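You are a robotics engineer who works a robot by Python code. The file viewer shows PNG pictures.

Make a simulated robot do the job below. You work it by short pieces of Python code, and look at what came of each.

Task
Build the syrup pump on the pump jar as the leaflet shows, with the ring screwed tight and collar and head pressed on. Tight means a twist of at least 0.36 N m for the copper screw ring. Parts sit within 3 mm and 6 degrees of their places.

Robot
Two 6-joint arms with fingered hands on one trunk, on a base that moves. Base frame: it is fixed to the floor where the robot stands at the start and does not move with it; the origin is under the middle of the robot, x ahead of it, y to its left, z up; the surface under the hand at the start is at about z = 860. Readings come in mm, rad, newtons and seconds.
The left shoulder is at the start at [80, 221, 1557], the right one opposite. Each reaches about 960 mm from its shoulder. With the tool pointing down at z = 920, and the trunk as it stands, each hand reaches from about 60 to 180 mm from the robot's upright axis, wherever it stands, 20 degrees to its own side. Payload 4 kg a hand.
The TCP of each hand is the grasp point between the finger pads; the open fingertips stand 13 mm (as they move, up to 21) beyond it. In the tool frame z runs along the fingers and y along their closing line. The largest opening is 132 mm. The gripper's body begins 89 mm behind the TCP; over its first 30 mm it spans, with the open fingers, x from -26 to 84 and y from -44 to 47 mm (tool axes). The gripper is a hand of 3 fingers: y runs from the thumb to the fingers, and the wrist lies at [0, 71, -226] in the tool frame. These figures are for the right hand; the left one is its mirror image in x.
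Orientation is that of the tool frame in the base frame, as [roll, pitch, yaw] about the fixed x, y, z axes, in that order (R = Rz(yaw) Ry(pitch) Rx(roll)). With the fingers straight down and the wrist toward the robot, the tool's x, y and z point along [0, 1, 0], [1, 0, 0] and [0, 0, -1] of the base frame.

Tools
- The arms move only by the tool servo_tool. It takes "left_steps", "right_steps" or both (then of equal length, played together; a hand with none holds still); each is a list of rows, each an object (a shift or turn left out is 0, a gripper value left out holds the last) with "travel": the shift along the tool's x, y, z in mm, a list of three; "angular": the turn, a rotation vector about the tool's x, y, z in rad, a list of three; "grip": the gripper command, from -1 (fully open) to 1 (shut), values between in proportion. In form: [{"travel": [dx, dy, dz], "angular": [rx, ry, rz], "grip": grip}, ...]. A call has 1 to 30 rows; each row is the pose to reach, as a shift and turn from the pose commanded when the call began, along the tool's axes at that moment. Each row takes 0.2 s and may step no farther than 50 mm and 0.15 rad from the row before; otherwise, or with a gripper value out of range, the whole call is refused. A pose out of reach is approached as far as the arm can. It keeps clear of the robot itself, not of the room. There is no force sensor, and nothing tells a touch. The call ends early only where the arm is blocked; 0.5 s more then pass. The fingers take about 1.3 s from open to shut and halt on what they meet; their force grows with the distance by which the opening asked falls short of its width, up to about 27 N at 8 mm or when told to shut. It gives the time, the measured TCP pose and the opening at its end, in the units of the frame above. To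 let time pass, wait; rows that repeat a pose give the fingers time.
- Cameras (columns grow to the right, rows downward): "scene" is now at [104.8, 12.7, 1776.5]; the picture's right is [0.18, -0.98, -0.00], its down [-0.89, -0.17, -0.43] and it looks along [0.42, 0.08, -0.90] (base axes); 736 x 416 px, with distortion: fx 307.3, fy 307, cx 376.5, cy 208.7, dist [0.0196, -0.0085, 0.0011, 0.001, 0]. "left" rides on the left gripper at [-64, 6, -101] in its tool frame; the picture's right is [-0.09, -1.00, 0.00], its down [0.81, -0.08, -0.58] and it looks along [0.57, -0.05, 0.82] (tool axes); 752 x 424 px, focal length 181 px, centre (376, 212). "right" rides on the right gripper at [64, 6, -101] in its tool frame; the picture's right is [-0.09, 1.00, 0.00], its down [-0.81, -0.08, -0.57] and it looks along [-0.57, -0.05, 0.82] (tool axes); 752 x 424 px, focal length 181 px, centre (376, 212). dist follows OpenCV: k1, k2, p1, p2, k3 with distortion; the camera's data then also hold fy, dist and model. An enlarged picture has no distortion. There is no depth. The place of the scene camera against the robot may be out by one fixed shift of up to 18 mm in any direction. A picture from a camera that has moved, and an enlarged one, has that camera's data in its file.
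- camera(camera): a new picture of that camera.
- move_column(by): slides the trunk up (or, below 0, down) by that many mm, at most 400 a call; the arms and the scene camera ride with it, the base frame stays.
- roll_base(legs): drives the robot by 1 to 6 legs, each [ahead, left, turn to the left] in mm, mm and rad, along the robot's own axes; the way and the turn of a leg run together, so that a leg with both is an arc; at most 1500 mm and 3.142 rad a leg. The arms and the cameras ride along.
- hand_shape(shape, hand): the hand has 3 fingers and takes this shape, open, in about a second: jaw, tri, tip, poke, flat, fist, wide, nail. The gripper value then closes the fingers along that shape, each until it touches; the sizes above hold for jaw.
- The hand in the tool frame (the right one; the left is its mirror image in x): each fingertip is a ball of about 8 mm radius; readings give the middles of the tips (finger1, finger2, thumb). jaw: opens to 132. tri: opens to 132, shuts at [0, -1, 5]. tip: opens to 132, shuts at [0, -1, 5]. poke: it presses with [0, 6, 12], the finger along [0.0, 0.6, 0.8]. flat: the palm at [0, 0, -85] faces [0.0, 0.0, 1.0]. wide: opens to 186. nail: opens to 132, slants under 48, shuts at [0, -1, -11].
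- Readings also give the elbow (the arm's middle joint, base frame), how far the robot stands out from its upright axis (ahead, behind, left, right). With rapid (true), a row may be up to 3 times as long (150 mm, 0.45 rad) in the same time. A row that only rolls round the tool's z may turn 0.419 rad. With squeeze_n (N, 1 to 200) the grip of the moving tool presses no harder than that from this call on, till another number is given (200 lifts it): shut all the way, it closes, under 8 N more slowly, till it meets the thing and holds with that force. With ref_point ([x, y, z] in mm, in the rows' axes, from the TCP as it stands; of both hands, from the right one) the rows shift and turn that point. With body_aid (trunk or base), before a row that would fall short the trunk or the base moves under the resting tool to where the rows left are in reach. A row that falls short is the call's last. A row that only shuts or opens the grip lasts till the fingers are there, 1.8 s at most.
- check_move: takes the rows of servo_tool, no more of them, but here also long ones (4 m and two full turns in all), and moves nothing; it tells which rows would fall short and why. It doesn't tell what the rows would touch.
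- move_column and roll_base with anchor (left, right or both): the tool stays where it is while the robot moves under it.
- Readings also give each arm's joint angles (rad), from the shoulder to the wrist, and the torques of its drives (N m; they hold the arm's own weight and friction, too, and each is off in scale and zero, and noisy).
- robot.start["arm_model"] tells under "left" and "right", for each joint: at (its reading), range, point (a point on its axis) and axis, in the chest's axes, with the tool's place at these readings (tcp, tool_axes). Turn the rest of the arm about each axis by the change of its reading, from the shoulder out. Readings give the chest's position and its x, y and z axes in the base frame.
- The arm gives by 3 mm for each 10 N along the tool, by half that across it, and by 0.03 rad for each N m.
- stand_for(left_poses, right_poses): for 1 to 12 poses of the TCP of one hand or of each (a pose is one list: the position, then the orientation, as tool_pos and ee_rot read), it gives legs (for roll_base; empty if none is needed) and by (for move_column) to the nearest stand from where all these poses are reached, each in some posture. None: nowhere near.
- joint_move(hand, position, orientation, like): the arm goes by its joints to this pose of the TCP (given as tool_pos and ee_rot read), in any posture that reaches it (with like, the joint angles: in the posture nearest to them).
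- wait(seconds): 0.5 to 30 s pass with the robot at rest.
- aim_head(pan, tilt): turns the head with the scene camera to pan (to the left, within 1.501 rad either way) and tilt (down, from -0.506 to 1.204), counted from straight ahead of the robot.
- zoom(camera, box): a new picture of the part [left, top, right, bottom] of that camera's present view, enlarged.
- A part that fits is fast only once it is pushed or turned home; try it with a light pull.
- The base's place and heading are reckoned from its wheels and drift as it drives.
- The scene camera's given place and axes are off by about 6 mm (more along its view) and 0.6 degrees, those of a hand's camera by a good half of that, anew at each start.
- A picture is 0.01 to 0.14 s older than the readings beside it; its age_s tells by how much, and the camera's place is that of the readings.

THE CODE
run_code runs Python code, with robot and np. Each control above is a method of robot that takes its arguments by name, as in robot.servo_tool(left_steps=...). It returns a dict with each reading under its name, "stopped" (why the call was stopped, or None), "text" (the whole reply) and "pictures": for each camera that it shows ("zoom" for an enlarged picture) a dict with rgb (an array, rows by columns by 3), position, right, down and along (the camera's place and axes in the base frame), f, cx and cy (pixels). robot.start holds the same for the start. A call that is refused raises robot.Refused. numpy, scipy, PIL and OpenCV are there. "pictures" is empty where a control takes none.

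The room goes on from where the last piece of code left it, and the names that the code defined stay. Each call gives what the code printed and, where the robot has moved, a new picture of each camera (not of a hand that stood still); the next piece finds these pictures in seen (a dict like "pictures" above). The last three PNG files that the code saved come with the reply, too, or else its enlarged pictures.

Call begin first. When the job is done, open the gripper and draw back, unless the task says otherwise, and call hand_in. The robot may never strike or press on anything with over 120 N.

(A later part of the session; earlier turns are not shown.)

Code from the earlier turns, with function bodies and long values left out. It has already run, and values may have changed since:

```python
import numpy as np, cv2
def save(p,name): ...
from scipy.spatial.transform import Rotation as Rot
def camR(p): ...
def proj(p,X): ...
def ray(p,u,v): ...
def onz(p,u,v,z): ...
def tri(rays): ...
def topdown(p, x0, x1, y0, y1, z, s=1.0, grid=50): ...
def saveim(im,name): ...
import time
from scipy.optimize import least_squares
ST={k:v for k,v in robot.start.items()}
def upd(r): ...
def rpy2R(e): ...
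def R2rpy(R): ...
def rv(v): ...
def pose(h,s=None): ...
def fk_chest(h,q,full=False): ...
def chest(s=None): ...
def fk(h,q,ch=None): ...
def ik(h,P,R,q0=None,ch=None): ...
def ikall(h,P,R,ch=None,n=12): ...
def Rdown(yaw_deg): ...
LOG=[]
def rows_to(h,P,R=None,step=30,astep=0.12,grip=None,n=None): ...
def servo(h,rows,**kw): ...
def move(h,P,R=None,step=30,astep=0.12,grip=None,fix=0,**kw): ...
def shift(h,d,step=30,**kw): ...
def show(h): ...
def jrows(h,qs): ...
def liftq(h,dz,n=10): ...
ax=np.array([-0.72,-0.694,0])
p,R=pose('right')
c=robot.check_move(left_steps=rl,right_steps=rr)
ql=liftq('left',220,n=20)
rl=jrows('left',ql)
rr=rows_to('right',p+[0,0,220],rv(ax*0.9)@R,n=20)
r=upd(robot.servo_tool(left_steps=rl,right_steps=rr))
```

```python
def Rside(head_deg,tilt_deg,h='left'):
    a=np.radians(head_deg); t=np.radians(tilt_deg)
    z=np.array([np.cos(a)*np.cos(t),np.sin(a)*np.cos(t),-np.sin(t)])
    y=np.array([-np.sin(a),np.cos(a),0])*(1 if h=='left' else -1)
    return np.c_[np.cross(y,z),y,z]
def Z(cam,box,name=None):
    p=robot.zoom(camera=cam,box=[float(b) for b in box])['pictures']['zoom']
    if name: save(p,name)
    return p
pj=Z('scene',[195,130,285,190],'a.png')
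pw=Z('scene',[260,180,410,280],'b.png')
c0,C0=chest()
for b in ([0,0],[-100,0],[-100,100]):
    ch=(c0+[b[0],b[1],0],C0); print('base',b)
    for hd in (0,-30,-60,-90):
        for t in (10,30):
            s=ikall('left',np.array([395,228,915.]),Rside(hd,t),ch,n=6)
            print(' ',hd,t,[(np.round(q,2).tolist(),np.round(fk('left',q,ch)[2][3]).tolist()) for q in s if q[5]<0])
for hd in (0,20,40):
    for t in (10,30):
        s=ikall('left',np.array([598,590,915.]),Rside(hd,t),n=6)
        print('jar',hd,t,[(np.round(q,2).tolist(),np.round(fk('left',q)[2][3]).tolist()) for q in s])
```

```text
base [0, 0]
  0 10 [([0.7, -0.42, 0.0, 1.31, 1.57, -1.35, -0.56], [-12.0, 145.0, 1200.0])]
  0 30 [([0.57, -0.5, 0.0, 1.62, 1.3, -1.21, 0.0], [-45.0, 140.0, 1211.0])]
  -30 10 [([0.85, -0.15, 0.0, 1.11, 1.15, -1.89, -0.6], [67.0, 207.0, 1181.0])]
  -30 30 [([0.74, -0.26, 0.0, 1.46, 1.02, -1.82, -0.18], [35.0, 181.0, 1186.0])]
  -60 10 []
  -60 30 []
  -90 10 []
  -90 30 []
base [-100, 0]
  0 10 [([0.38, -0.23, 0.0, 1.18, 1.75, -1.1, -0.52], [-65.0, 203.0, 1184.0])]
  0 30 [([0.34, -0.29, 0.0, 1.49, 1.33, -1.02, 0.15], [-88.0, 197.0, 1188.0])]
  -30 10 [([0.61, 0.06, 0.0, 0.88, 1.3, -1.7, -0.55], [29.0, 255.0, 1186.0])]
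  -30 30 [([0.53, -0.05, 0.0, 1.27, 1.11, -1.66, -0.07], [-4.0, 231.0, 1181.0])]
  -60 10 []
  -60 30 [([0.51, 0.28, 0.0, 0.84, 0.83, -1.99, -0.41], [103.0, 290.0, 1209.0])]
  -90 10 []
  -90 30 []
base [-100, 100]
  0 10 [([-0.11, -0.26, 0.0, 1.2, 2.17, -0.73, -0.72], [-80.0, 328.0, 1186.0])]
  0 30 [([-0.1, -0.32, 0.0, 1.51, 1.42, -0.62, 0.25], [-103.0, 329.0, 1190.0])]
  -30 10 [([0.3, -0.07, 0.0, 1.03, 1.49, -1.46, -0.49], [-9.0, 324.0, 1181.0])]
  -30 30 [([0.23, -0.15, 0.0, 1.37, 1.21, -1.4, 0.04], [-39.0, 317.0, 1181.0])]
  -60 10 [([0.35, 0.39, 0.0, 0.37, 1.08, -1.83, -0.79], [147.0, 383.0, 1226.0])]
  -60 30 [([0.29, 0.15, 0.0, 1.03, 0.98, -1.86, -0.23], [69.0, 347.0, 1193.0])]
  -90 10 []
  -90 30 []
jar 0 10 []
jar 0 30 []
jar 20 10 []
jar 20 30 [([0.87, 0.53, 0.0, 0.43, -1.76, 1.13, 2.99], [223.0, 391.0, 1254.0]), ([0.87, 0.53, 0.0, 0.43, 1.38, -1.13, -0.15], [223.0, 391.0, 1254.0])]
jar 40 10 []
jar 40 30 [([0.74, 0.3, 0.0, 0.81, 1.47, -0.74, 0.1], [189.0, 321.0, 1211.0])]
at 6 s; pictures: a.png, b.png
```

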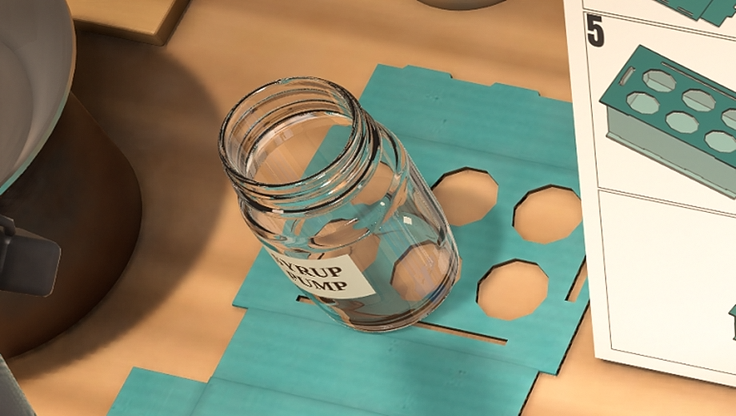

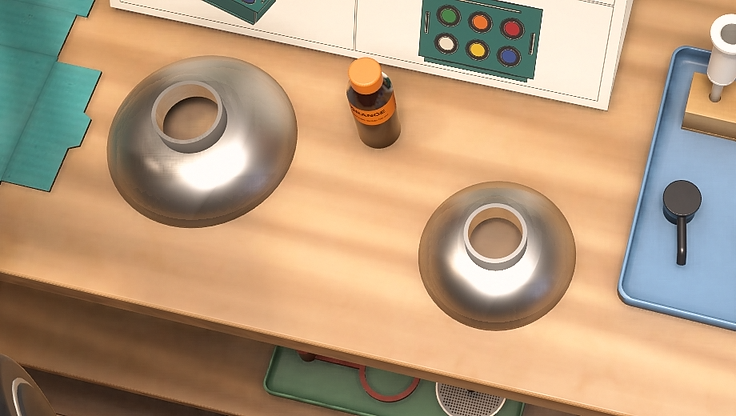

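```python
def handpts(h):
    s=1 if h=='right' else -1
    return np.array([[s*x,y,z] for x,y,z in [(28,84,13),(-28,84,13),(12,-84,13),(-12,-84,13),(90,45,-100),(90,-45,-100),(-30,45,-100),(-30,-45,-100),(0,120,-226),(50,71,-226),(-50,71,-226)]],float)
def jplan(h,qt,n=None,verbose=True):
    q0=np.array(ST[h+'_joint angles']); qt=np.array(qt)
    n=n or 4
    while True:
        qs=[q0+(qt-q0)*i/n for i in range(1,n+1)]
        F=[fk(h,q) for q in [q0]+qs]
        if max(np.linalg.norm(a[0]-b[0]) for a,b in zip(F,F[1:]))<35 and max(Rot.from_matrix(a[1].T@b[1]).magnitude() for a,b in zip(F,F[1:]))<0.13: break
        n+=1
    if verbose:
        for f in F[::max(1,n//6)]+[F[-1]]:
            W=f[0]+handpts(h)@f[1].T; print('  tcp',f[0].round(),'lowest',W[W[:,2].argmin()].round(),'xmax',W[:,0].max().round())
    return qs
def jgo(h,qs,**kw):
    for i in range(0,len(qs),30):
        r=servo(h,jrows(h,qs[i:i+30]),**kw)
        if r['stopped']: break
    return r
Rr=rv([0,-0.3,0])@Rdown(110)
qt,e=ik('right',np.array([430,-150,1140.]),Rr,[-.3,0,0,1.8,-.6,-1.7,-1.4]); print(qt,e,Rr[:,2])
qsr=jplan('right',qt); print(len(qsr))
qt,e=ik('left',np.array([460,500,1060.]),Rside(33,30),[.7,0,0,1.5,1.4,-.8,0.1]); print(qt,e)
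qsl=jplan('left',qt); print(len(qsl))
```

```text
[-0.484 -0.117  0.     2.305 -0.884 -1.876 -1.752] 4.669400589229083e-05 [ 0.296  0.    -0.955]
  tcp [ 419. -647. 1165.] lowest [ 360. -660. 1104.] xmax 500.0
  tcp [ 471. -563. 1157.] lowest [ 411. -594. 1104.] xmax 548.0
  tcp [ 502. -476. 1151.] lowest [ 447. -524. 1106.] xmax 579.0
  tcp [ 513. -391. 1145.] lowest [ 468. -454. 1109.] xmax 583.0
  tcp [ 507. -311. 1141.] lowest [ 477. -387. 1113.] xmax 564.0
  tcp [ 487. -241. 1139.] lowest [ 474. -155. 1118.] xmax 525.0
  tcp [ 455. -182. 1139.] lowest [ 420. -104. 1113.] xmax 485.0
  tcp [ 430. -150. 1140.] lowest [ 381.  -81. 1111.] xmax 472.0
20
[ 0.915 -0.238  0.     1.885  1.107 -1.18   0.619] 5.140273427982464e-07
  tcp [ 439.  592. 1166.] lowest [ 379.  600. 1106.] xmax 520.0
  tcp [ 460.  580. 1144.] lowest [ 412.  579. 1073.] xmax 535.0
  tcp [ 475.  566. 1127.] lowest [ 442.  552. 1049.] xmax 542.0
  tcp [ 484.  552. 1113.] lowest [ 457.  541. 1032.] xmax 539.0
  tcp [ 487.  539. 1101.] lowest [ 477.  508. 1021.] xmax 526.0
  tcp [ 484.  527. 1090.] lowest [ 493.  478. 1020.] xmax 508.0
  tcp [ 476.  516. 1078.] lowest [ 504.  453. 1026.] xmax 518.0
  tcp [ 464.  504. 1064.] lowest [ 510.  436. 1038.] xmax 521.0
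  tcp [ 460.  500. 1060.] lowest [ 412.  569. 1029.] xmax 520.0
22
at 6 s; pictures: none, as the robot has not moved
```

```python
q0=np.array(ST['right_joint angles'])
qm,e=ik('right',np.array([480,-560,1220.]),rv([-0.5,-0.55,0])@Rdown(45),q0); print(qm,e)
Rr=rv([0,-0.6,0])@Rdown(110)
qt,e=ik('right',np.array([470,-150,1200.]),Rr,[-.3,0,0,1.8,-.6,-1.7,-1.4]); print(qt,e,Rr[:,2])
qm=q0.copy(); qm[1]+=0.12
qs1=jplan('right',qm); jgo('right',qs1)
qsr=jplan('right',qt); print(len(qsr))
print(robot.check_move(right_steps=jrows('right',qsr))['text'])
print(robot.check_move(left_steps=jrows('left',qsl))['text'])
```

```text
[ 0.504  0.169  0.     2.109 -0.842 -1.698 -1.385] 0.0001172211160972797
[-0.513 -0.118  0.     2.389 -0.99  -1.717 -1.641] 3.906644928447565e-07 [ 0.565  0.    -0.825]
  tcp [ 419. -647. 1165.] lowest [ 360. -660. 1104.] xmax 500.0
  tcp [ 427. -655. 1181.] lowest [ 369. -670. 1119.] xmax 508.0
  tcp [ 435. -663. 1198.] lowest [ 378. -679. 1135.] xmax 515.0
  tcp [ 442. -671. 1215.] lowest [ 387. -688. 1152.] xmax 522.0
  tcp [ 449. -678. 1232.] lowest [ 395. -697. 1168.] xmax 528.0
  tcp [ 449. -678. 1232.] lowest [ 395. -697. 1168.] xmax 528.0
  tcp [ 448. -679. 1232.] lowest [ 394. -697. 1168.] xmax 527.0
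  tcp [ 501. -594. 1223.] lowest [ 447. -629. 1166.] xmax 573.0
  tcp [ 535. -506. 1215.] lowest [ 485. -556. 1166.] xmax 607.0
  tcp [ 550. -419. 1208.] lowest [ 509. -484. 1169.] xmax 617.0
  tcp [ 548. -338. 1203.] lowest [ 520. -413. 1173.] xmax 605.0
  tcp [ 532. -264. 1200.] lowest [ 532. -179. 1174.] xmax 574.0
  tcp [ 505. -201. 1199.] lowest [ 485. -121. 1164.] xmax 529.0
  tcp [ 470. -150. 1200.] lowest [ 432.  -81. 1158.] xmax 511.0
  tcp [ 470. -150. 1200.] lowest [ 432.  -81. 1158.] xmax 511.0
21
every row is in reach
right fingertips at the last pose, as now bent (base frame): [[447.0, -85.0, 1173.0], [466.0, -77.0, 1185.0], [498.0, -221.0, 1209.0]]
every row is in reach
left fingertips at the last pose, as now bent (base frame): [[430.0, 568.0, 1065.0], [420.0, 561.0, 1044.0], [505.0, 439.0, 1055.0]]
at 7 s; pictures: scene, right
```

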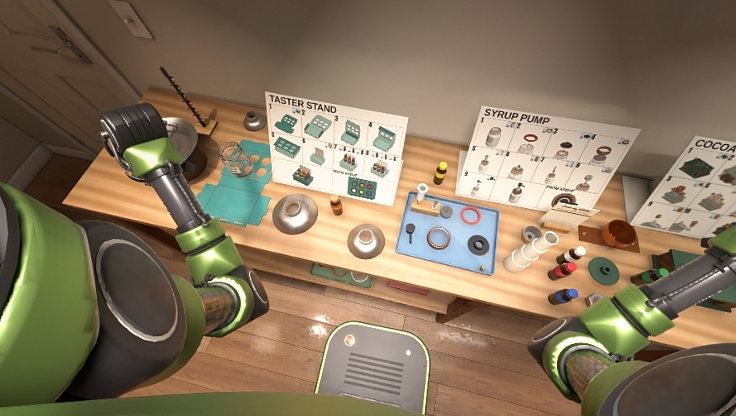

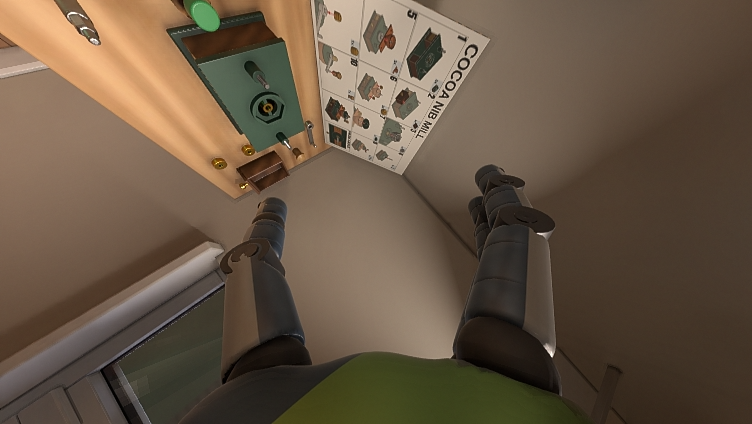

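```python
jgo('right',qsr); show('right')
jgo('left',qsl); show('left')
t0=time.time(); p=Z('left',[188,0,564,212],'a.png'); print(time.time()-t0,{k:v for k,v in p.items() if k!='rgb'},p['rgb'].shape)
```

```text
right pos [ 473.8 -150.  1194.7] rpy [-2.905  0.56  -2.727] w 131.6 q [-0.511, -0.12, 0.0, 2.379, -0.995, -1.707, -1.63] tq [0.35, 3.86, 0.32, 5.27, -0.15, 0.22, 0.41]
left pos [ 463.4  501.8 1057.3] rpy [ 3.132  1.049 -2.574] w 131.8 q [0.918, -0.236, 0.0, 1.88, 1.11, -1.178, 0.613] tq [0.11, 3.43, -0.01, 8.18, 0.94, 0.5, -0.22]
0.9683620929718018 {'position': array([ 411.8,  477. , 1162. ]), 'right': array([ 0.582, -0.809,  0.078]), 'down': array([-0.717, -0.556, -0.42 ]), 'along': array([ 0.384,  0.189, -0.904]), 'f': 361.7, 'cx': 376.0, 'cy': 424.0, 'age_s': 0.049} (424, 752, 3)
at 17 s; pictures: scene, right, left, a.png
```

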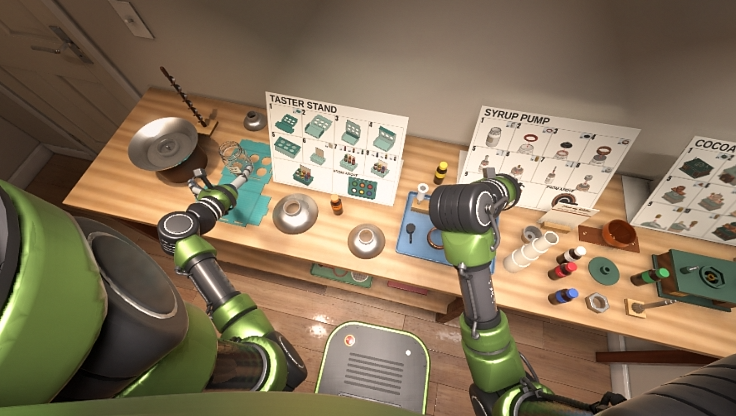

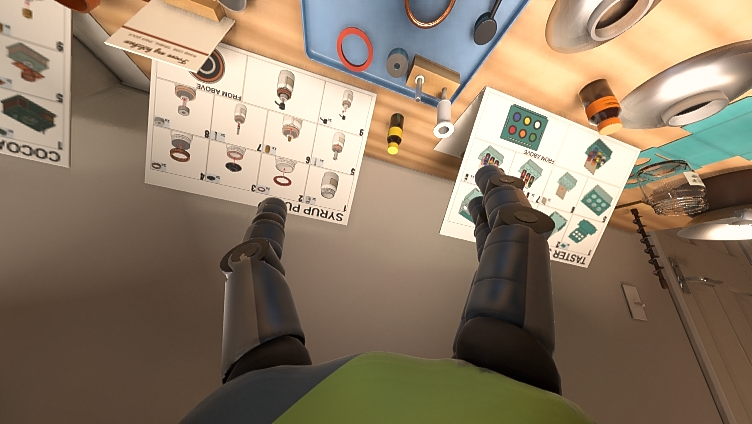

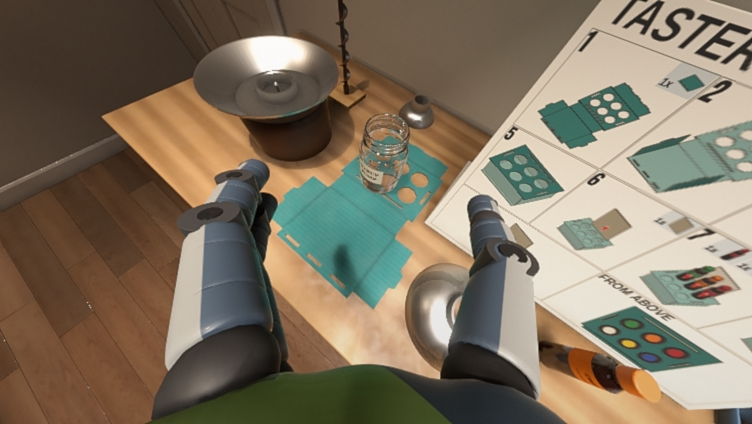

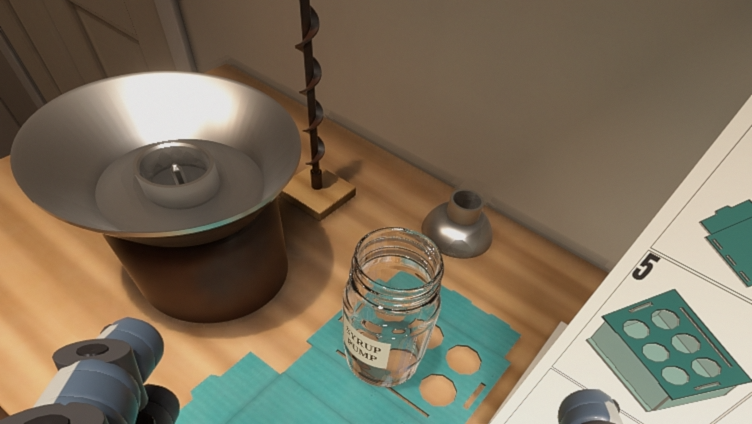

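```python
def ZP(cam,X,half,name=None,ref=None):
    # zoom about the base-frame point X; half = half width in mm at that point
    ref=ref or robot.camera(camera=cam)['pictures'][cam]
    X=np.array(X,float); u,v=proj(ref,X)[0]; dep=(X-ref['position'])@ref['along']
    H,W=ref['rgb'].shape[:2]; hw=min(max(half*ref['f']/dep,W/14),W/2); hh=hw*H/W
    u=np.clip(u,hw,W-hw); v=np.clip(v,hh,H-hh)
    return Z(cam,[u-hw,v-hh,u+hw,v+hh],name)
pl=ZP('left',[597,590,920],110,'a.png')
ps=ZP('scene',[597,590,920],110,'b.png')
pr=ZP('right',[597,590,920],110,'c.png')
```

```text
at 17 s; pictures: a.png, b.png, c.png
```

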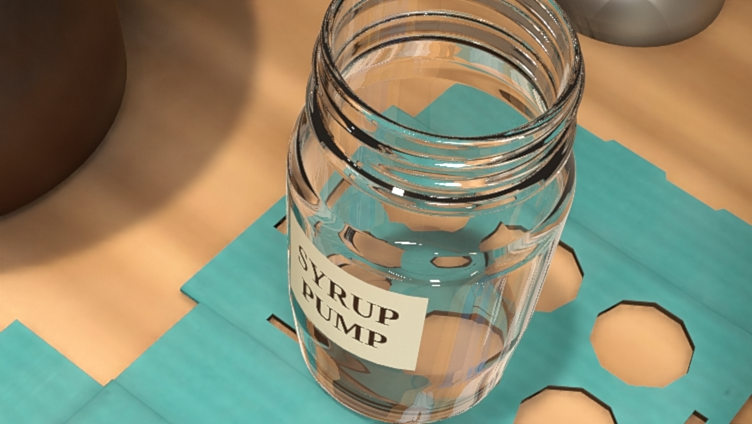

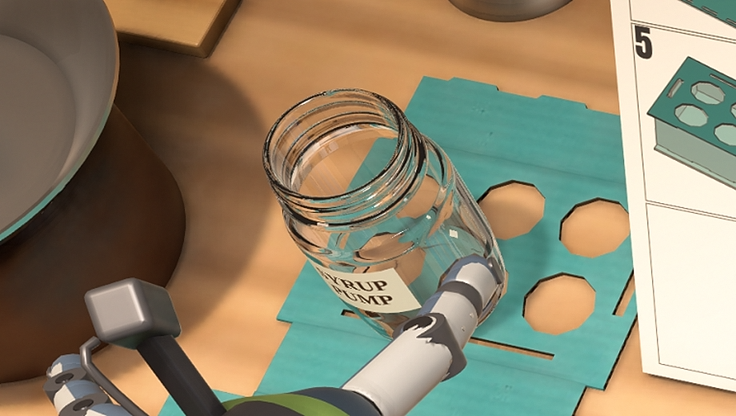

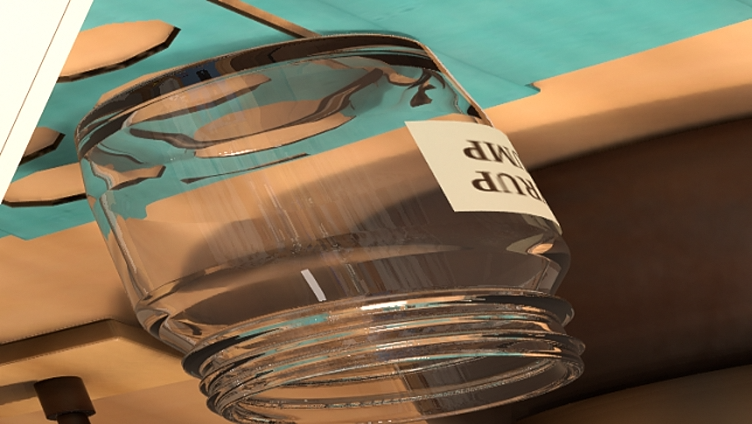

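```python
def circ(c,r,n=90,axis=None):
    a=np.linspace(0,2*np.pi,n); 
    if axis is None: u=np.array([1.,0,0]); v=np.array([0,1.,0])
    else:
        axis=np.array(axis,float)/np.linalg.norm(axis); u=np.cross(axis,[0.3,1,0.1]); u/=np.linalg.norm(u); v=np.cross(axis,u)
    return np.array(c,float)+r*(np.outer(np.cos(a),u)+np.outer(np.sin(a),v))
def draw(p,curves,name=None,cols=[(0,255,0),(255,0,255),(0,255,255),(255,255,0),(255,0,0)],dots=True):
    im=np.ascontiguousarray(p['rgb']).astype(np.uint8).copy()
    for i,c in enumerate(curves):
        uv=proj(p,c)
        if dots:
            for u,v in uv:
                if abs(u)<5000 and abs(v)<5000: cv2.circle(im,(int(round((u-.5)*16)),int(round((v-.5)*16))),12,cols[i%len(cols)],-1,cv2.LINE_AA,4)
        else: cv2.polylines(im,[np.round((uv-.5)*16).astype(np.int32)],False,cols[i%len(cols)],1,cv2.LINE_AA,4)
    if name: saveim(im,name)
    return im
def fitcirc(obs,c0,r0,zfix=None):
    # obs: list of (picture, [(u,v),...]) on one level circle
    def f(x):
        z=x[2] if zfix is None else zfix
        return np.array([np.linalg.norm(onz(p,u,v,z)[:2]-x[:2])-x[3] for p,pts in obs for u,v in pts]+[1e-4*(x[2]-z)])
    s=least_squares(f,np.r_[c0,r0]); return s.x,np.round(s.fun[:-1],2)
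print(fitcirc([(ps,[(263,155),(280,116),(335,89),(385,100),(405,130),(385,175),(320,200),(278,190)]),(pl,[(322,20),(345,85),(400,122),(470,138),(540,122),(580,70),(570,15)]),(pr,[(583,368),(520,352),(400,355),(300,378),(230,405),(530,405)])],[597,590,970],32))
print(tri([ray(pl,428,299),ray(ps,392,269),ray(pr,455,211)]), tri([ray(pl,415,370),ray(ps,421,308),ray(pr,404,121)]))
print(tri([ray(pl,181,289),ray(ps,277,319),ray(pr,541,92)]))
```

```text
(array([594.381, 572.062, 989.242,  30.46 ]), array([ 3.11, -1.82, -7.2 , -6.32, -0.54,  5.05,  7.33,  7.65,  0.65, -2.3 , -3.84, -3.35, -2.32, -1.  ,  0.99, -8.82, -7.07,  2.78,  3.44,  8.35,  5.26]))
(array([566.064, 554.065, 939.228]), [1.39, 8.92, 7.59]) (array([566.507, 554.428, 905.041]), [1.72, 9.08, 7.42])
(array([567.529, 647.133, 865.715]), [1.51, 8.74, 7.29])
at 17 s; pictures: none, as the robot has not moved
```

```python
S0=robot.start['pictures']['scene']; PR=robot.camera(camera='right')['pictures']['right']; PL=robot.camera(camera='left')['pictures']['left']
T={k:tri([ray(S0,*a),ray(PR,*b)]) for k,a,b in [('tTL',(265,92),(586,268)),('tTR',(408,117),(440,233)),('tBR',(394,207),(487,87)),('tBL',(271,181),(640,150)),('sTL',(481,106),(347,225)),('sTR',(641,129),(145,182)),('sBL',(455,194),(376,94))]}
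for k,v in T.items(): print(k,v)
def mkplane(TL,TR,BL):
    u=TR-TL; w=np.linalg.norm(u); u=u/w; v=BL-TL; v=v-u*(u@v); h=np.linalg.norm(v); return dict(o=TL,u=u,v=v/h,w=w,h=h)
PLN={'t':mkplane(T['tTL'][0],T['tTR'][0],T['tBL'][0]),'s':mkplane(T['sTL'][0],T['sTR'][0],T['sBL'][0])}
def flat(p,pl,s=2.0,m=15):
    W=int((pl['w']+2*m)*s); H=int((pl['h']+2*m)*s)
    a,b=np.meshgrid((np.arange(W)+.5)/s-m,(np.arange(H)+.5)/s-m)
    X=pl['o']+a.reshape(-1,1)*pl['u']+b.reshape(-1,1)*pl['v']
    uv=proj(p,X).astype(np.float32)-.5; uv[(X-p['position'])@p['along']<1]=-100
    im=cv2.remap(np.ascontiguousarray(p['rgb']).astype(np.uint8),uv[:,0].reshape(H,W),uv[:,1].reshape(H,W),cv2.INTER_CUBIC)
    return im
saveim(flat(PR,PLN['t']),'a.png'); saveim(flat(PL,PLN['t']),'b.png'); saveim(flat(PR,PLN['s']),'c.png')
```

```text
tTL (array([ 718.455,  445.963, 1127.76 ]), [9.23, 9.23])
tTR (array([ 699.769,   30.956, 1125.287]), [6.71, 6.71])
tBR (array([551.563,  35.561, 869.555]), [9.65, 9.65])
tBL (array([576.828, 470.236, 858.685]), [8.78, 8.78])
sTL (array([ 762.902, -161.075, 1132.711]), [5.47, 5.47])
sTR (array([ 761.302, -566.665, 1129.216]), [3.83, 3.83])
sBL (array([ 630.382, -160.218,  874.324]), [8.12, 8.12])
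at 17 s; pictures: a.png, b.png, c.png
```

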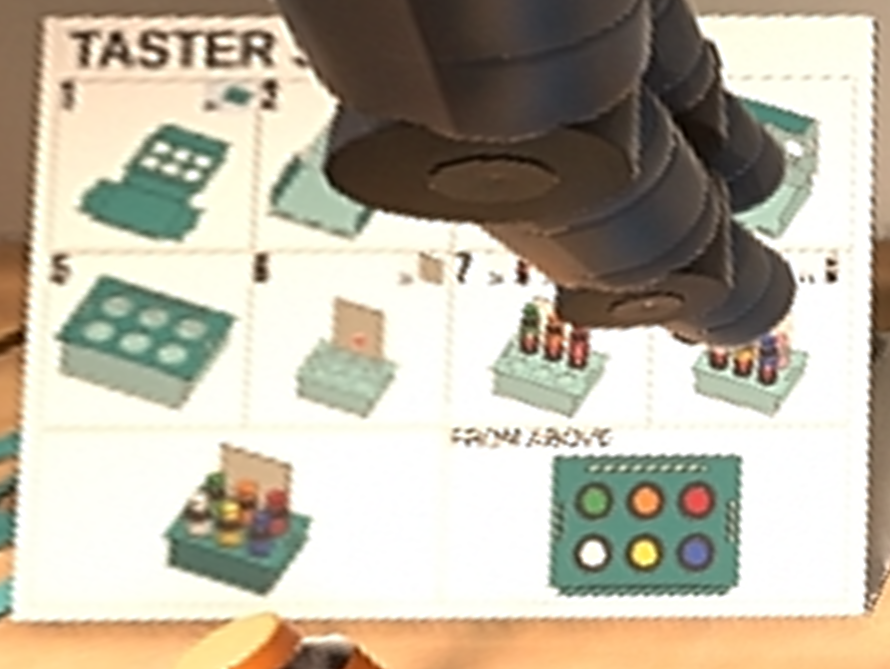

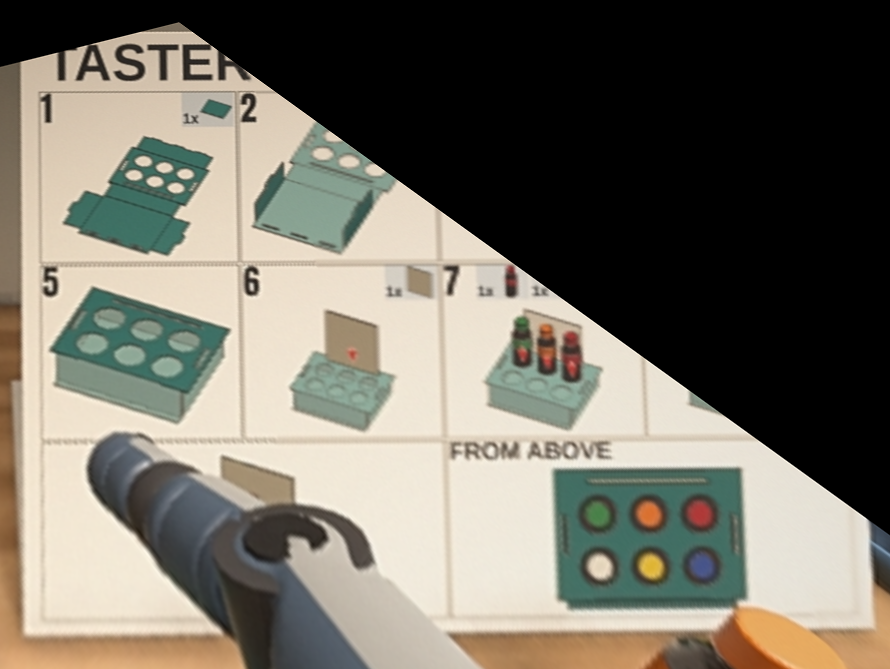

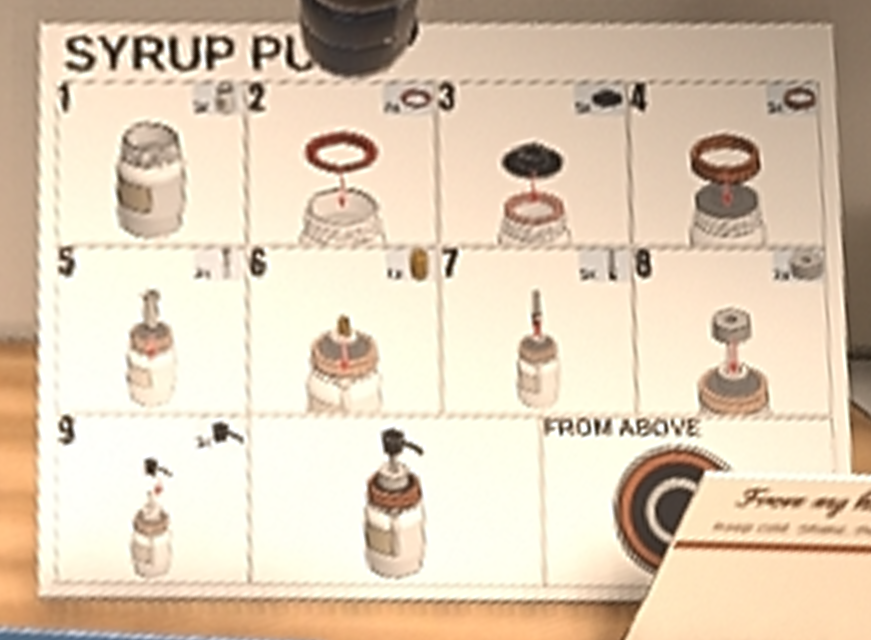

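```python
CAL=[]
def corners(pl): return np.array([pl['o']+a*pl['w']*pl['u']+b*pl['h']*pl['v'] for a in np.linspace(0,1,5) for b in np.linspace(0,1,5)])
def grab(cam):
    ref=robot.camera(camera=cam)['pictures'][cam]; H,W=ref['rgb'].shape[:2]; n=0
    for k,pl in PLN.items():
        X=corners(pl); ok=(X-ref['position'])@ref['along']>20
        uv=proj(ref,X[ok]) if ok.any() else np.zeros((0,2))
        ins=(uv[:,0]>0)&(uv[:,0]<W)&(uv[:,1]>0)&(uv[:,1]<H)
        if ins.sum()<5: continue
        uv=uv[ins]; b=[max(0,uv[:,0].min()-10),max(0,uv[:,1].min()-10),min(W,uv[:,0].max()+10),min(H,uv[:,1].max()+10)]
        p=Z(cam,b); CAL.append(dict(cam=cam,pl=k,p=p,pose=None if cam=='scene' else pose(cam),gid=len(LOG))); n+=1
    return n
def safe_jmove(h,P,R,zmin,xmax=560,q0=None):
    qt,e=ik(h,np.array(P,float),R,q0)
    if e>2e-3: print('no ik',P,qt); return False
    qs=jplan(h,qt,verbose=False)
    W=np.concatenate([fk(h,q)[0]+handpts(h)@fk(h,q)[1].T for q in qs])
    if W[:,2].min()<zmin or W[:,0].max()>xmax: print('unsafe',P,W[:,2].min(),W[:,0].max()); return False
    c=robot.check_move(**{h+'_steps':jrows(h,qs[:30])})
    if 'short' in c['text']: print(c['text']); return False
    r=jgo(h,qs); return not r['stopped']
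print(grab('right'),grab('left'))
for P,R in [([470,-100,1130],rv([0,-0.45,0])@Rdown(90)),([450,-50,1090],rv([0,-0.2,0])@Rdown(130)),([450,0,1080],Rdown(165)),([480,0,1100],rv([0.3,-0.5,0])@Rdown(150)),([480,-60,1100],rv([-0.3,-0.5,0])@Rdown(100))]:
    if safe_jmove('right',P,R,1030,590): robot.wait(seconds=0.5); print(grab('right')); show('right')
```

```text
2 1
no ik [470, -100, 1130] [-0.576  0.008  0.     2.125 -0.922 -2.007 -1.3  ]
2
right pos [ 451.4  -50.6 1091.3] rpy [-3.012  0.151 -2.432] w 131.6 q [-0.67, -0.002, 0.0, 2.047, -0.841, -1.761, -1.834] tq [0.98, 7.29, 0.55, 6.56, -0.21, -0.02, 0.29]
1
right pos [ 453.4    0.1 1078.4] rpy [ 3.137 -0.002 -1.829] w 131.6 q [-0.663, 0.068, 0.0, 1.967, -0.536, -1.569, -2.349] tq [0.92, 8.69, 0.47, 6.62, -0.04, 0.11, 0.18]
1
right pos [ 482.2    0.2 1096.7] rpy [-2.836  0.5   -2.018] w 131.6 q [-0.682, -0.164, 0.0, 2.1, -0.787, -1.173, -1.719] tq [0.15, 4.25, 0.11, 7.79, -0.3, 0.36, 0.38]
2
right pos [ 482.9  -60.1 1097. ] rpy [-2.735  0.431 -2.874] w 131.6 q [-0.785, 0.091, 0.0, 1.806, -1.241, -1.977, -1.285] tq [0.43, 9.39, 0.4, 5.68, -0.55, -0.17, 0.31]
at 27 s; pictures: scene, right, 063_zoom.png, 068_zoom.png, 069_zoom.png
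```

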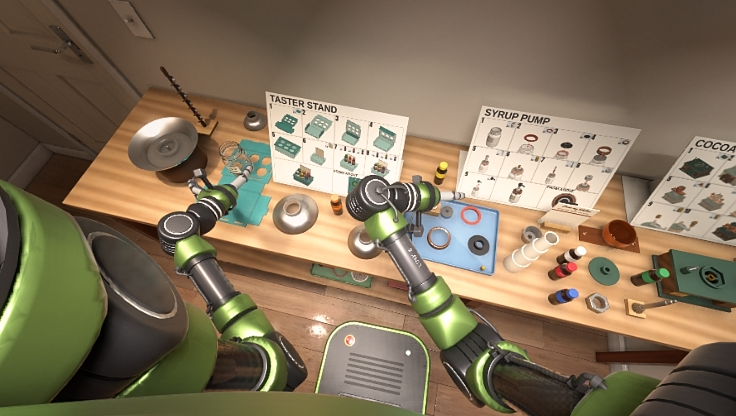

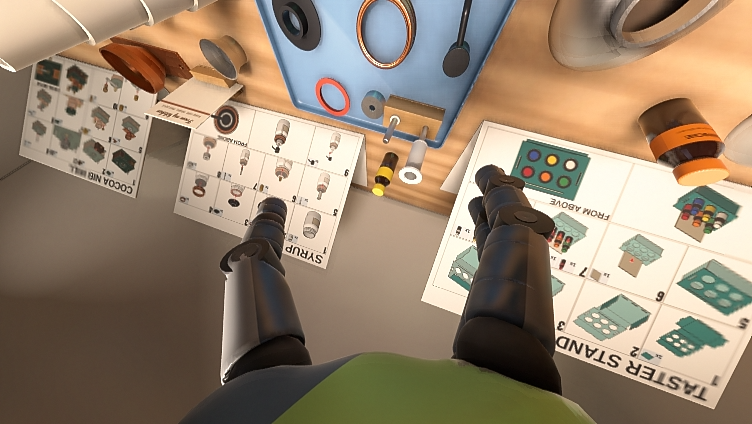

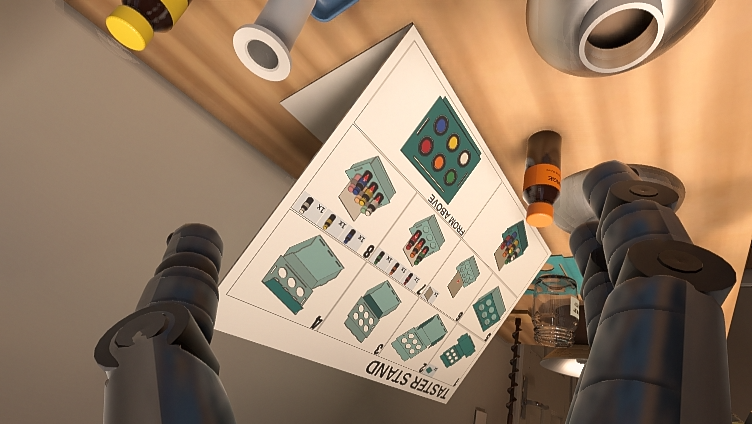

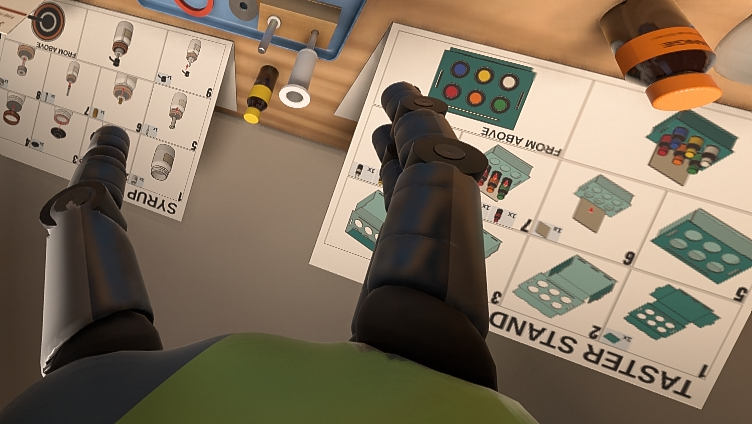

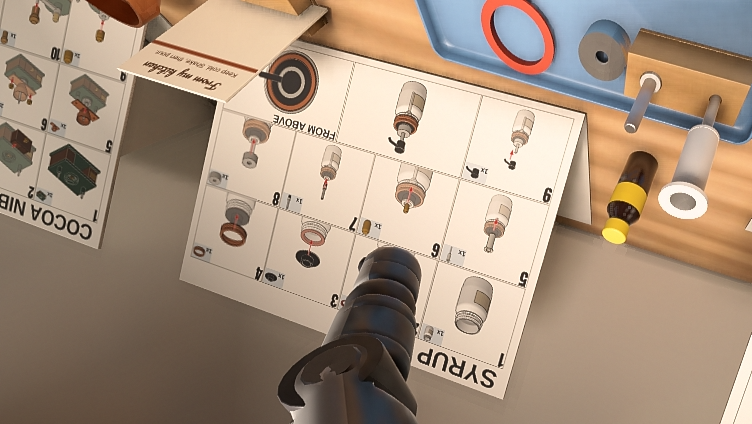

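```python
pl=PLN['s']
pa=ZP('right',pl['o']+pl['u']*325+pl['v']*245,70)
sub=dict(o=pl['o']+pl['u']*255+pl['v']*195,u=pl['u'],v=pl['v'],w=140,h=90)
A=flat(pa,sub,5,5)
pb=ZP('right',pl['o']+pl['u']*180+pl['v']*245,70)
sub=dict(o=pl['o']+pl['u']*120+pl['v']*195,u=pl['u'],v=pl['v'],w=120,h=90)
B=flat(pb,sub,7,5)
for P,R in [([440,-100,1030],rv([0,-0.1,0])@Rdown(105)),([420,100,1050],rv([0,-0.3,0])@Rdown(125)),([440,60,1150],rv([0.1,-0.75,0])@Rdown(130)),([440,-150,1130],rv([0.0,-0.5,0])@Rdown(130))]:
    if safe_jmove('right',P,R,985,590): robot.wait(seconds=0.5); print(grab('right')); show('right')
print(grab('scene'))
saveim(A,'a.png'); saveim(B,'b.png')
```

```text
2
right pos [ 444.   -98.2 1030.6] rpy [-3.116  0.09  -2.88 ] w 131.6 q [-0.534, -0.002, 0.0, 1.894, -0.773, -1.918, -1.529] tq [0.44, 6.98, 0.21, 6.09, -0.14, -0.28, 0.24]
2
right pos [ 422.4  100.3 1048.7] rpy [-2.968  0.236 -2.513] w 131.6 q [-1.009, 0.185, 0.0, 1.667, -0.939, -1.887, -1.375] tq [0.79, 11.24, 0.44, 6.71, -0.31, -0.09, 0.25]
2
right pos [ 445.2   59.1 1149.6] rpy [-2.677  0.62  -2.294] w 131.6 q [-1.059, -0.017, 0.0, 2.016, -1.257, -1.674, -1.328] tq [0.28, 7.99, 0.87, 6.12, -0.58, 0.03, 0.44]
2
right pos [ 443.5 -148.  1127.2] rpy [-2.803  0.379 -2.374] w 131.6 q [-0.524, -0.304, 0.0, 2.328, -0.922, -1.426, -1.756] tq [1.17, 1.62, 0.8, 6.94, -0.35, 0.16, 0.32]
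2
at 35 s; pictures: scene, right, a.png, b.png
```

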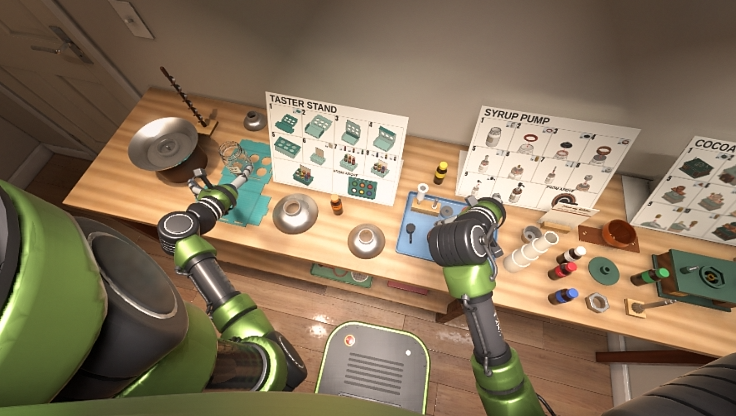

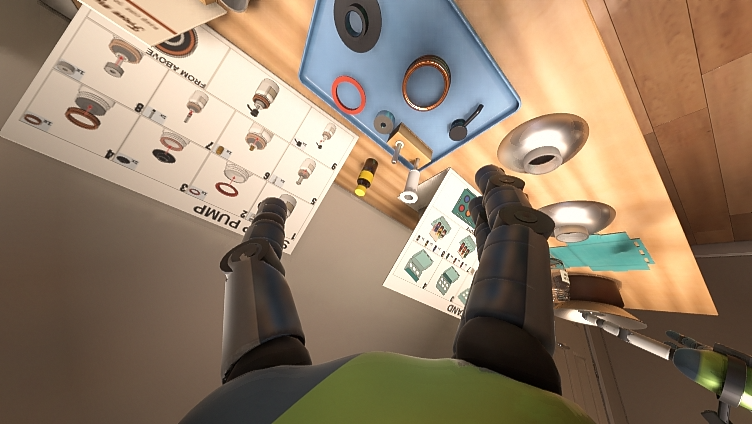

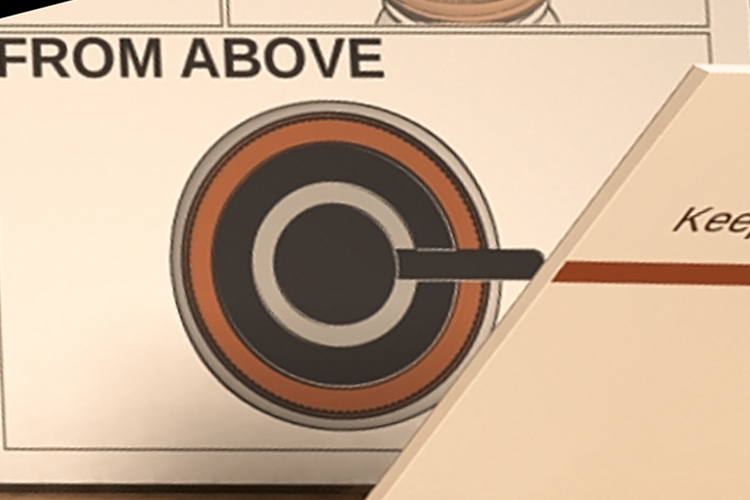

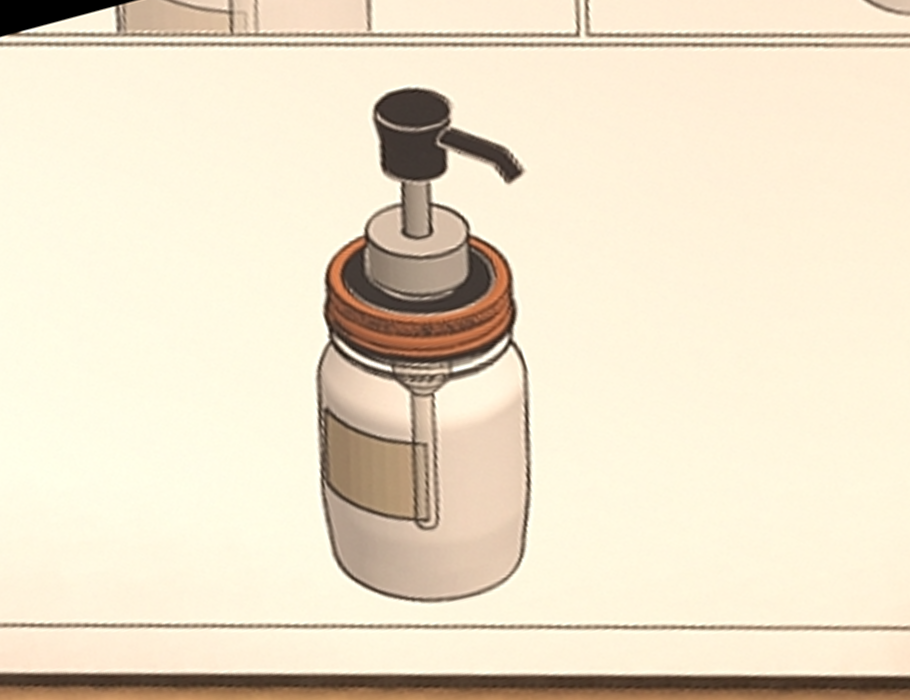

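```python
def roll(R,a): return R@rv([0,0,a])
for P,R in [([440,400,1080],Rside(10,10)),([430,330,1090],Rside(-15,0)),([440,330,1080],roll(Rside(0,15),0.6)),([440,330,1080],roll(Rside(0,15),-0.6)),([450,400,1060],Rside(-25,25)),([440,300,1110],Rside(20,15))]:
    if safe_jmove('left',P,R,985,560): robot.wait(seconds=0.5); print(grab('left')); show('left')
saveim(flat(CAL[-1]['p'],PLN[CAL[-1]['pl']]),'a.png')
```

```text
2
left pos [ 442.6  398.9 1079.4] rpy [-3.134  1.394 -2.956] w 131.8 q [1.012, -0.346, 0.0, 1.817, 1.44, -1.529, 0.021] tq [0.36, 1.23, -0.3, 8.07, 1.19, 0.05, -0.25]
2
left pos [ 433.4  330.6 1088.4] rpy [-2.727  1.566 -2.992] w 131.8 q [0.993, -0.234, 0.0, 1.639, 1.501, -1.95, -0.176] tq [-0.4, 2.78, -0.24, 7.33, 1.14, -0.09, -0.25]
1
left pos [ 441.7  329.1 1079.7] rpy [2.01  0.918 1.931] w 131.8 q [0.822, -0.417, 0.0, 2.035, 0.984, -1.543, -0.236] tq [0.13, 0.35, -0.14, 8.39, 1.06, 0.29, -0.13]
2
left pos [ 443.3  329.6 1080.4] rpy [-2.016  0.915 -1.934] w 131.8 q [0.892, -0.415, 0.0, 1.806, 1.744, -1.489, 0.445] tq [0.15, -0.26, -0.3, 7.78, 1.11, -0.18, -0.24]
no ik [450, 400, 1060] [ 0.994  0.034  0.     1.566  1.193 -2.007  0.104]
left hand would fall short: row 2, 3, 4, 5, 6 (row 2: the arm would meet the robot's body; short by 9.0 mm and 0.105 rad; no clear posture reaches the last pose from here; it does with the base 71.0 mm ahead and 71.0 to the left; it does with the tool turned by [-0.017, 0.192, 0.175] rad about the base axes; with body_aid the robot looks for a place from which the rows are in reach)
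left fingertips at the last pose, as now bent (base frame): [[425.0, 372.0, 1118.0], [419.0, 370.0, 1095.0], [472.0, 231.0, 1106.0]]
at 45 s; pictures: scene, left, a.png
```

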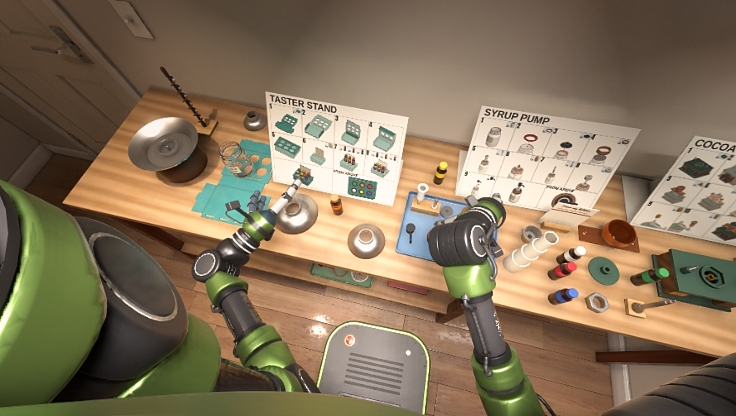

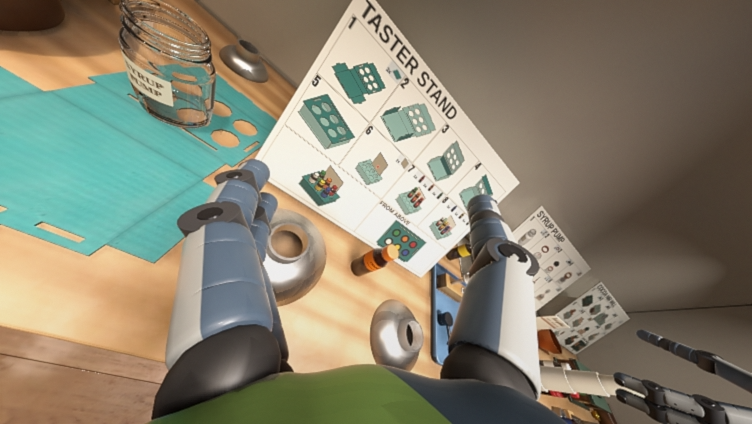

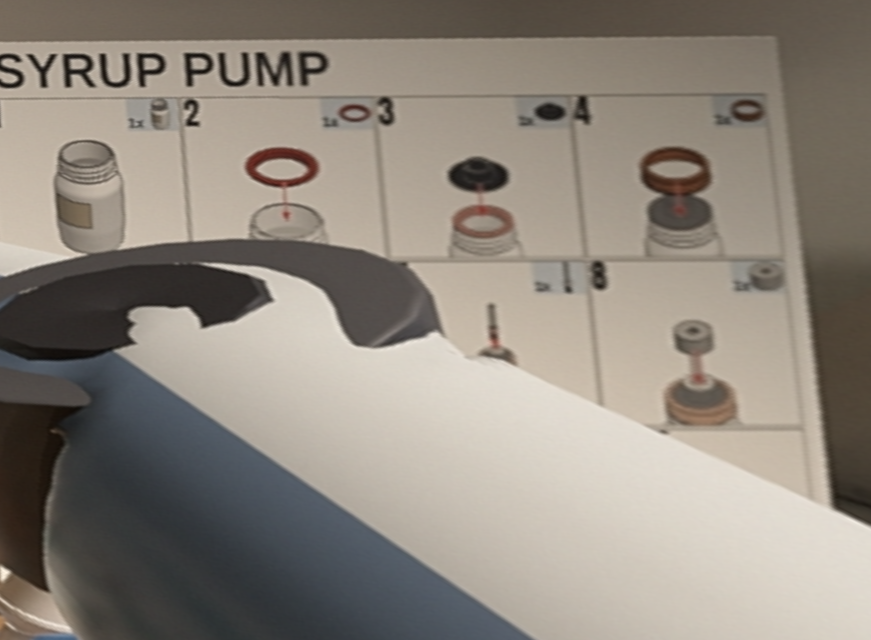

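```python
OFF={c:np.zeros(6) for c in('left','right','scene')}  # shift (mm), turn (rad) in the camera's own axes
def cor(p,cam,off=None):
    o=OFF[cam] if off is None else off
    C=camR(p).T; q=dict(p); q['position']=np.array(p['position'],float)+C@o[:3]
    U,_,Vt=np.linalg.svd(C); C=U@Vt
    C2=C@rv(o[3:]); q['right'],q['down'],q['along']=C2.T; return q
def gray(im): return cv2.GaussianBlur(cv2.cvtColor(im,cv2.COLOR_RGB2GRAY).astype(np.float32),(0,0),1.0)
def pl3(pl,a,b,s=2.,m=15): return pl['o']+((a+.5)/s-m)*pl['u']+((b+.5)/s-m)*pl['v']
def match(search=70,thr=0.8):
    obs=[]; X0=[]
    for k,pl in PLN.items():
        ri=[i for i,c in enumerate(CAL) if c['cam']=='scene' and c['pl']==k][0]
        rp=cor(CAL[ri]['p'],'scene'); G=gray(flat(rp,pl))
        mask=np.zeros(G.shape,np.uint8); mask[55:-55,55:-55]=255
        F=cv2.goodFeaturesToTrack(G,70,0.03,30,mask=mask,blockSize=11).reshape(-1,2).astype(int)
        base=len(X0); X0+=[pl3(pl,a,b) for a,b in F]
        for j,(a,b) in enumerate(F): obs.append((ri,base+j,*proj(rp,pl3(pl,a,b))[0]))
        for i,c in enumerate(CAL):
            if c['pl']!=k or i==ri: continue
            p=cor(c['p'],c['cam']); I=cv2.copyMakeBorder(gray(flat(p,pl)),100,100,100,100,cv2.BORDER_CONSTANT,value=0); M=[]
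            for j,(a,b) in enumerate(F):
                h=20; t=G[b-h:b+h+1,a-h:a+h+1]; w=I[b+100-h-search:b+100+h+search+1,a+100-h-search:a+100+h+search+1]
                r=cv2.matchTemplate(w,t,cv2.TM_CCOEFF_NORMED); _,mx,_,(x,y)=cv2.minMaxLoc(r)
                if mx<thr or not(0<x<r.shape[1]-1 and 0<y<r.shape[0]-1): continue
                dx=(r[y,x-1]-r[y,x+1])/(2*(r[y,x-1]-2*mx+r[y,x+1])+1e-12); dy=(r[y-1,x]-r[y+1,x])/(2*(r[y-1,x]-2*mx+r[y+1,x])+1e-12)
                M.append((j,a,b,a+x-search+dx,b+y-search+dy))
            M=np.array(M)
            if len(M)<10: continue
            Hh,inl=cv2.findHomography(M[:,1:3],M[:,3:5],cv2.RANSAC,1.5)
            if inl is None or inl.sum()<10: continue
            for m in M[inl.ravel()>0]: obs.append((i,base+int(m[0]),*proj(p,pl3(pl,m[3],m[4]))[0]))
    return np.array(obs),np.array(X0)
from scipy.sparse import lil_matrix
def ba(obs,X0,sp=0.3,sr=0.0015):
    cams=['left','right','scene']; groups=sorted({(CAL[int(i)]['cam'],CAL[int(i)]['gid']) for i in obs[:,0]})
    nP=len(X0); nG=len(groups); ims=sorted(set(obs[:,0].astype(int))); sel={i:np.where(obs[:,0]==i)[0] for i in ims}
    sc=np.r_[1,1,1,.003,.003,.003]
    def f(x):
        off=x[:18].reshape(3,6)*sc; g=x[18:18+6*nG].reshape(nG,6); X=X0+x[18+6*nG:].reshape(-1,3); res=np.zeros((len(obs),2))
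        for i in ims:
            c=CAL[i]; p=cor(c['p'],c['cam'],off[cams.index(c['cam'])]+g[groups.index((c['cam'],c['gid']))]*np.r_[[sp]*3,[sr]*3])
            res[sel[i]]=(proj(p,X[obs[sel[i],1].astype(int)])-obs[sel[i],2:])/0.4
        return np.r_[res.ravel(),(off/np.array([[3,3,3,.006,.006,.006]]*2+[[15,15,15,.012,.012,.012]])).ravel(),g.ravel(),x[18+6*nG:]/50]
    x=np.r_[np.concatenate([OFF[c]/sc for c in cams]),np.zeros(6*nG+3*nP)]
    for it in range(8):
        r0=f(x); J=np.zeros((len(r0),len(x)))
        for k in range(18+6*nG):
            xx=x.copy(); xx[k]+=1e-3; J[:,k]=(f(xx)-r0)/1e-3
        for a in range(3):
            xx=x.copy(); xx[18+6*nG+a::3]+=1e-3; d=(f(xx)-r0)/1e-3
            col=18+6*nG+3*obs[:,1].astype(int)+a
            J[2*np.arange(len(obs)),col]=d[0:2*len(obs):2]; J[2*np.arange(len(obs))+1,col]=d[1:2*len(obs):2]
            J[2*len(obs)+18+6*nG+np.arange(a,3*nP,3),18+6*nG+np.arange(a,3*nP,3)]=1/50
        w=np.ones(len(r0)); 
        if it>1: w[:2*len(obs)]=1/np.sqrt(1+(r0[:2*len(obs)]/2)**2)
        A=(J*w[:,None]); H=A.T@A; x=x-np.linalg.solve(H,A.T@(r0*w))
    r0=f(x); sd=np.sqrt(np.diag(np.linalg.inv(H)))[:18].reshape(3,6)*sc
    print('rms px',np.sqrt(np.mean(r0[:2*len(obs)]**2))*.4,'n',len(obs),'imgs',len(ims))
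    for i,c in enumerate(cams): OFF[c]=x[6*i:6*i+6]*sc; print(c,OFF[c][:3],np.degrees(OFF[c][3:]),'sd',sd[i,:3],np.degrees(sd[i,3:]))
    print(np.c_[[g[1] for g in groups],x[18:18+6*nG].reshape(nG,6)].round(1))
    return X0+x[18+6*nG:].reshape(-1,3)
obs,X0=match(); X=ba(obs,X0)
```

```text
rms px 0.08138844893763868 n 1218 imgs 25
left [2.439 1.19  2.053] [-0.329  0.082 -0.148] sd [0.384 0.376 0.427] [0.067 0.06  0.059]
right [ 0.296 -0.837 -1.98 ] [ 0.371 -0.053 -0.351] sd [0.36  0.366 0.356] [0.058 0.053 0.055]
scene [ 9.78  -6.185 -0.07 ] [ 0.265  0.008 -0.426] sd [0.934 1.213 0.885] [0.115 0.101 0.097]
[[ 3.  -0.1  0.1 -0.5 -0.4  0.9  0.5]
 [12.   0.7  0.3 -0.1 -0.4  0.5 -0.2]
 [13.  -2.1 -0.8 -1.8  0.2 -0.2 -0.5]
 [14.   0.4  0.9 -0.5 -0.9  0.3  0.5]
 [15.   1.1 -0.4  3.1  1.2 -1.4 -0.5]
 [ 3.   0.  -2.3  1.5  0.5  0.   0.2]
 [ 4.   0.3  0.6 -3.3 -0.1 -1.1 -0.1]
 [ 5.  -0.   0.9  0.9  0.2 -0.5 -0.2]
 [ 6.   0.7  0.5  0.6 -0.7  1.  -0.2]
 [ 7.  -1.8 -0.8 -0.7  1.  -0.7  0.3]
 [ 8.   0.1  1.1  0.3 -0.2 -0.5  0.1]
 [ 9.  -0.7 -0.1  2.  -0.7  0.4 -0.2]
 [10.   2.6  0.  -0.5 -0.   1.7  1.1]
 [11.  -1.2 -0.1 -0.9  0.2 -0.3 -1.2]
 [11.   0.  -0.  -0.   0.   0.  -0.1]]
at 45 s; pictures: none, as the robot has not moved
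```

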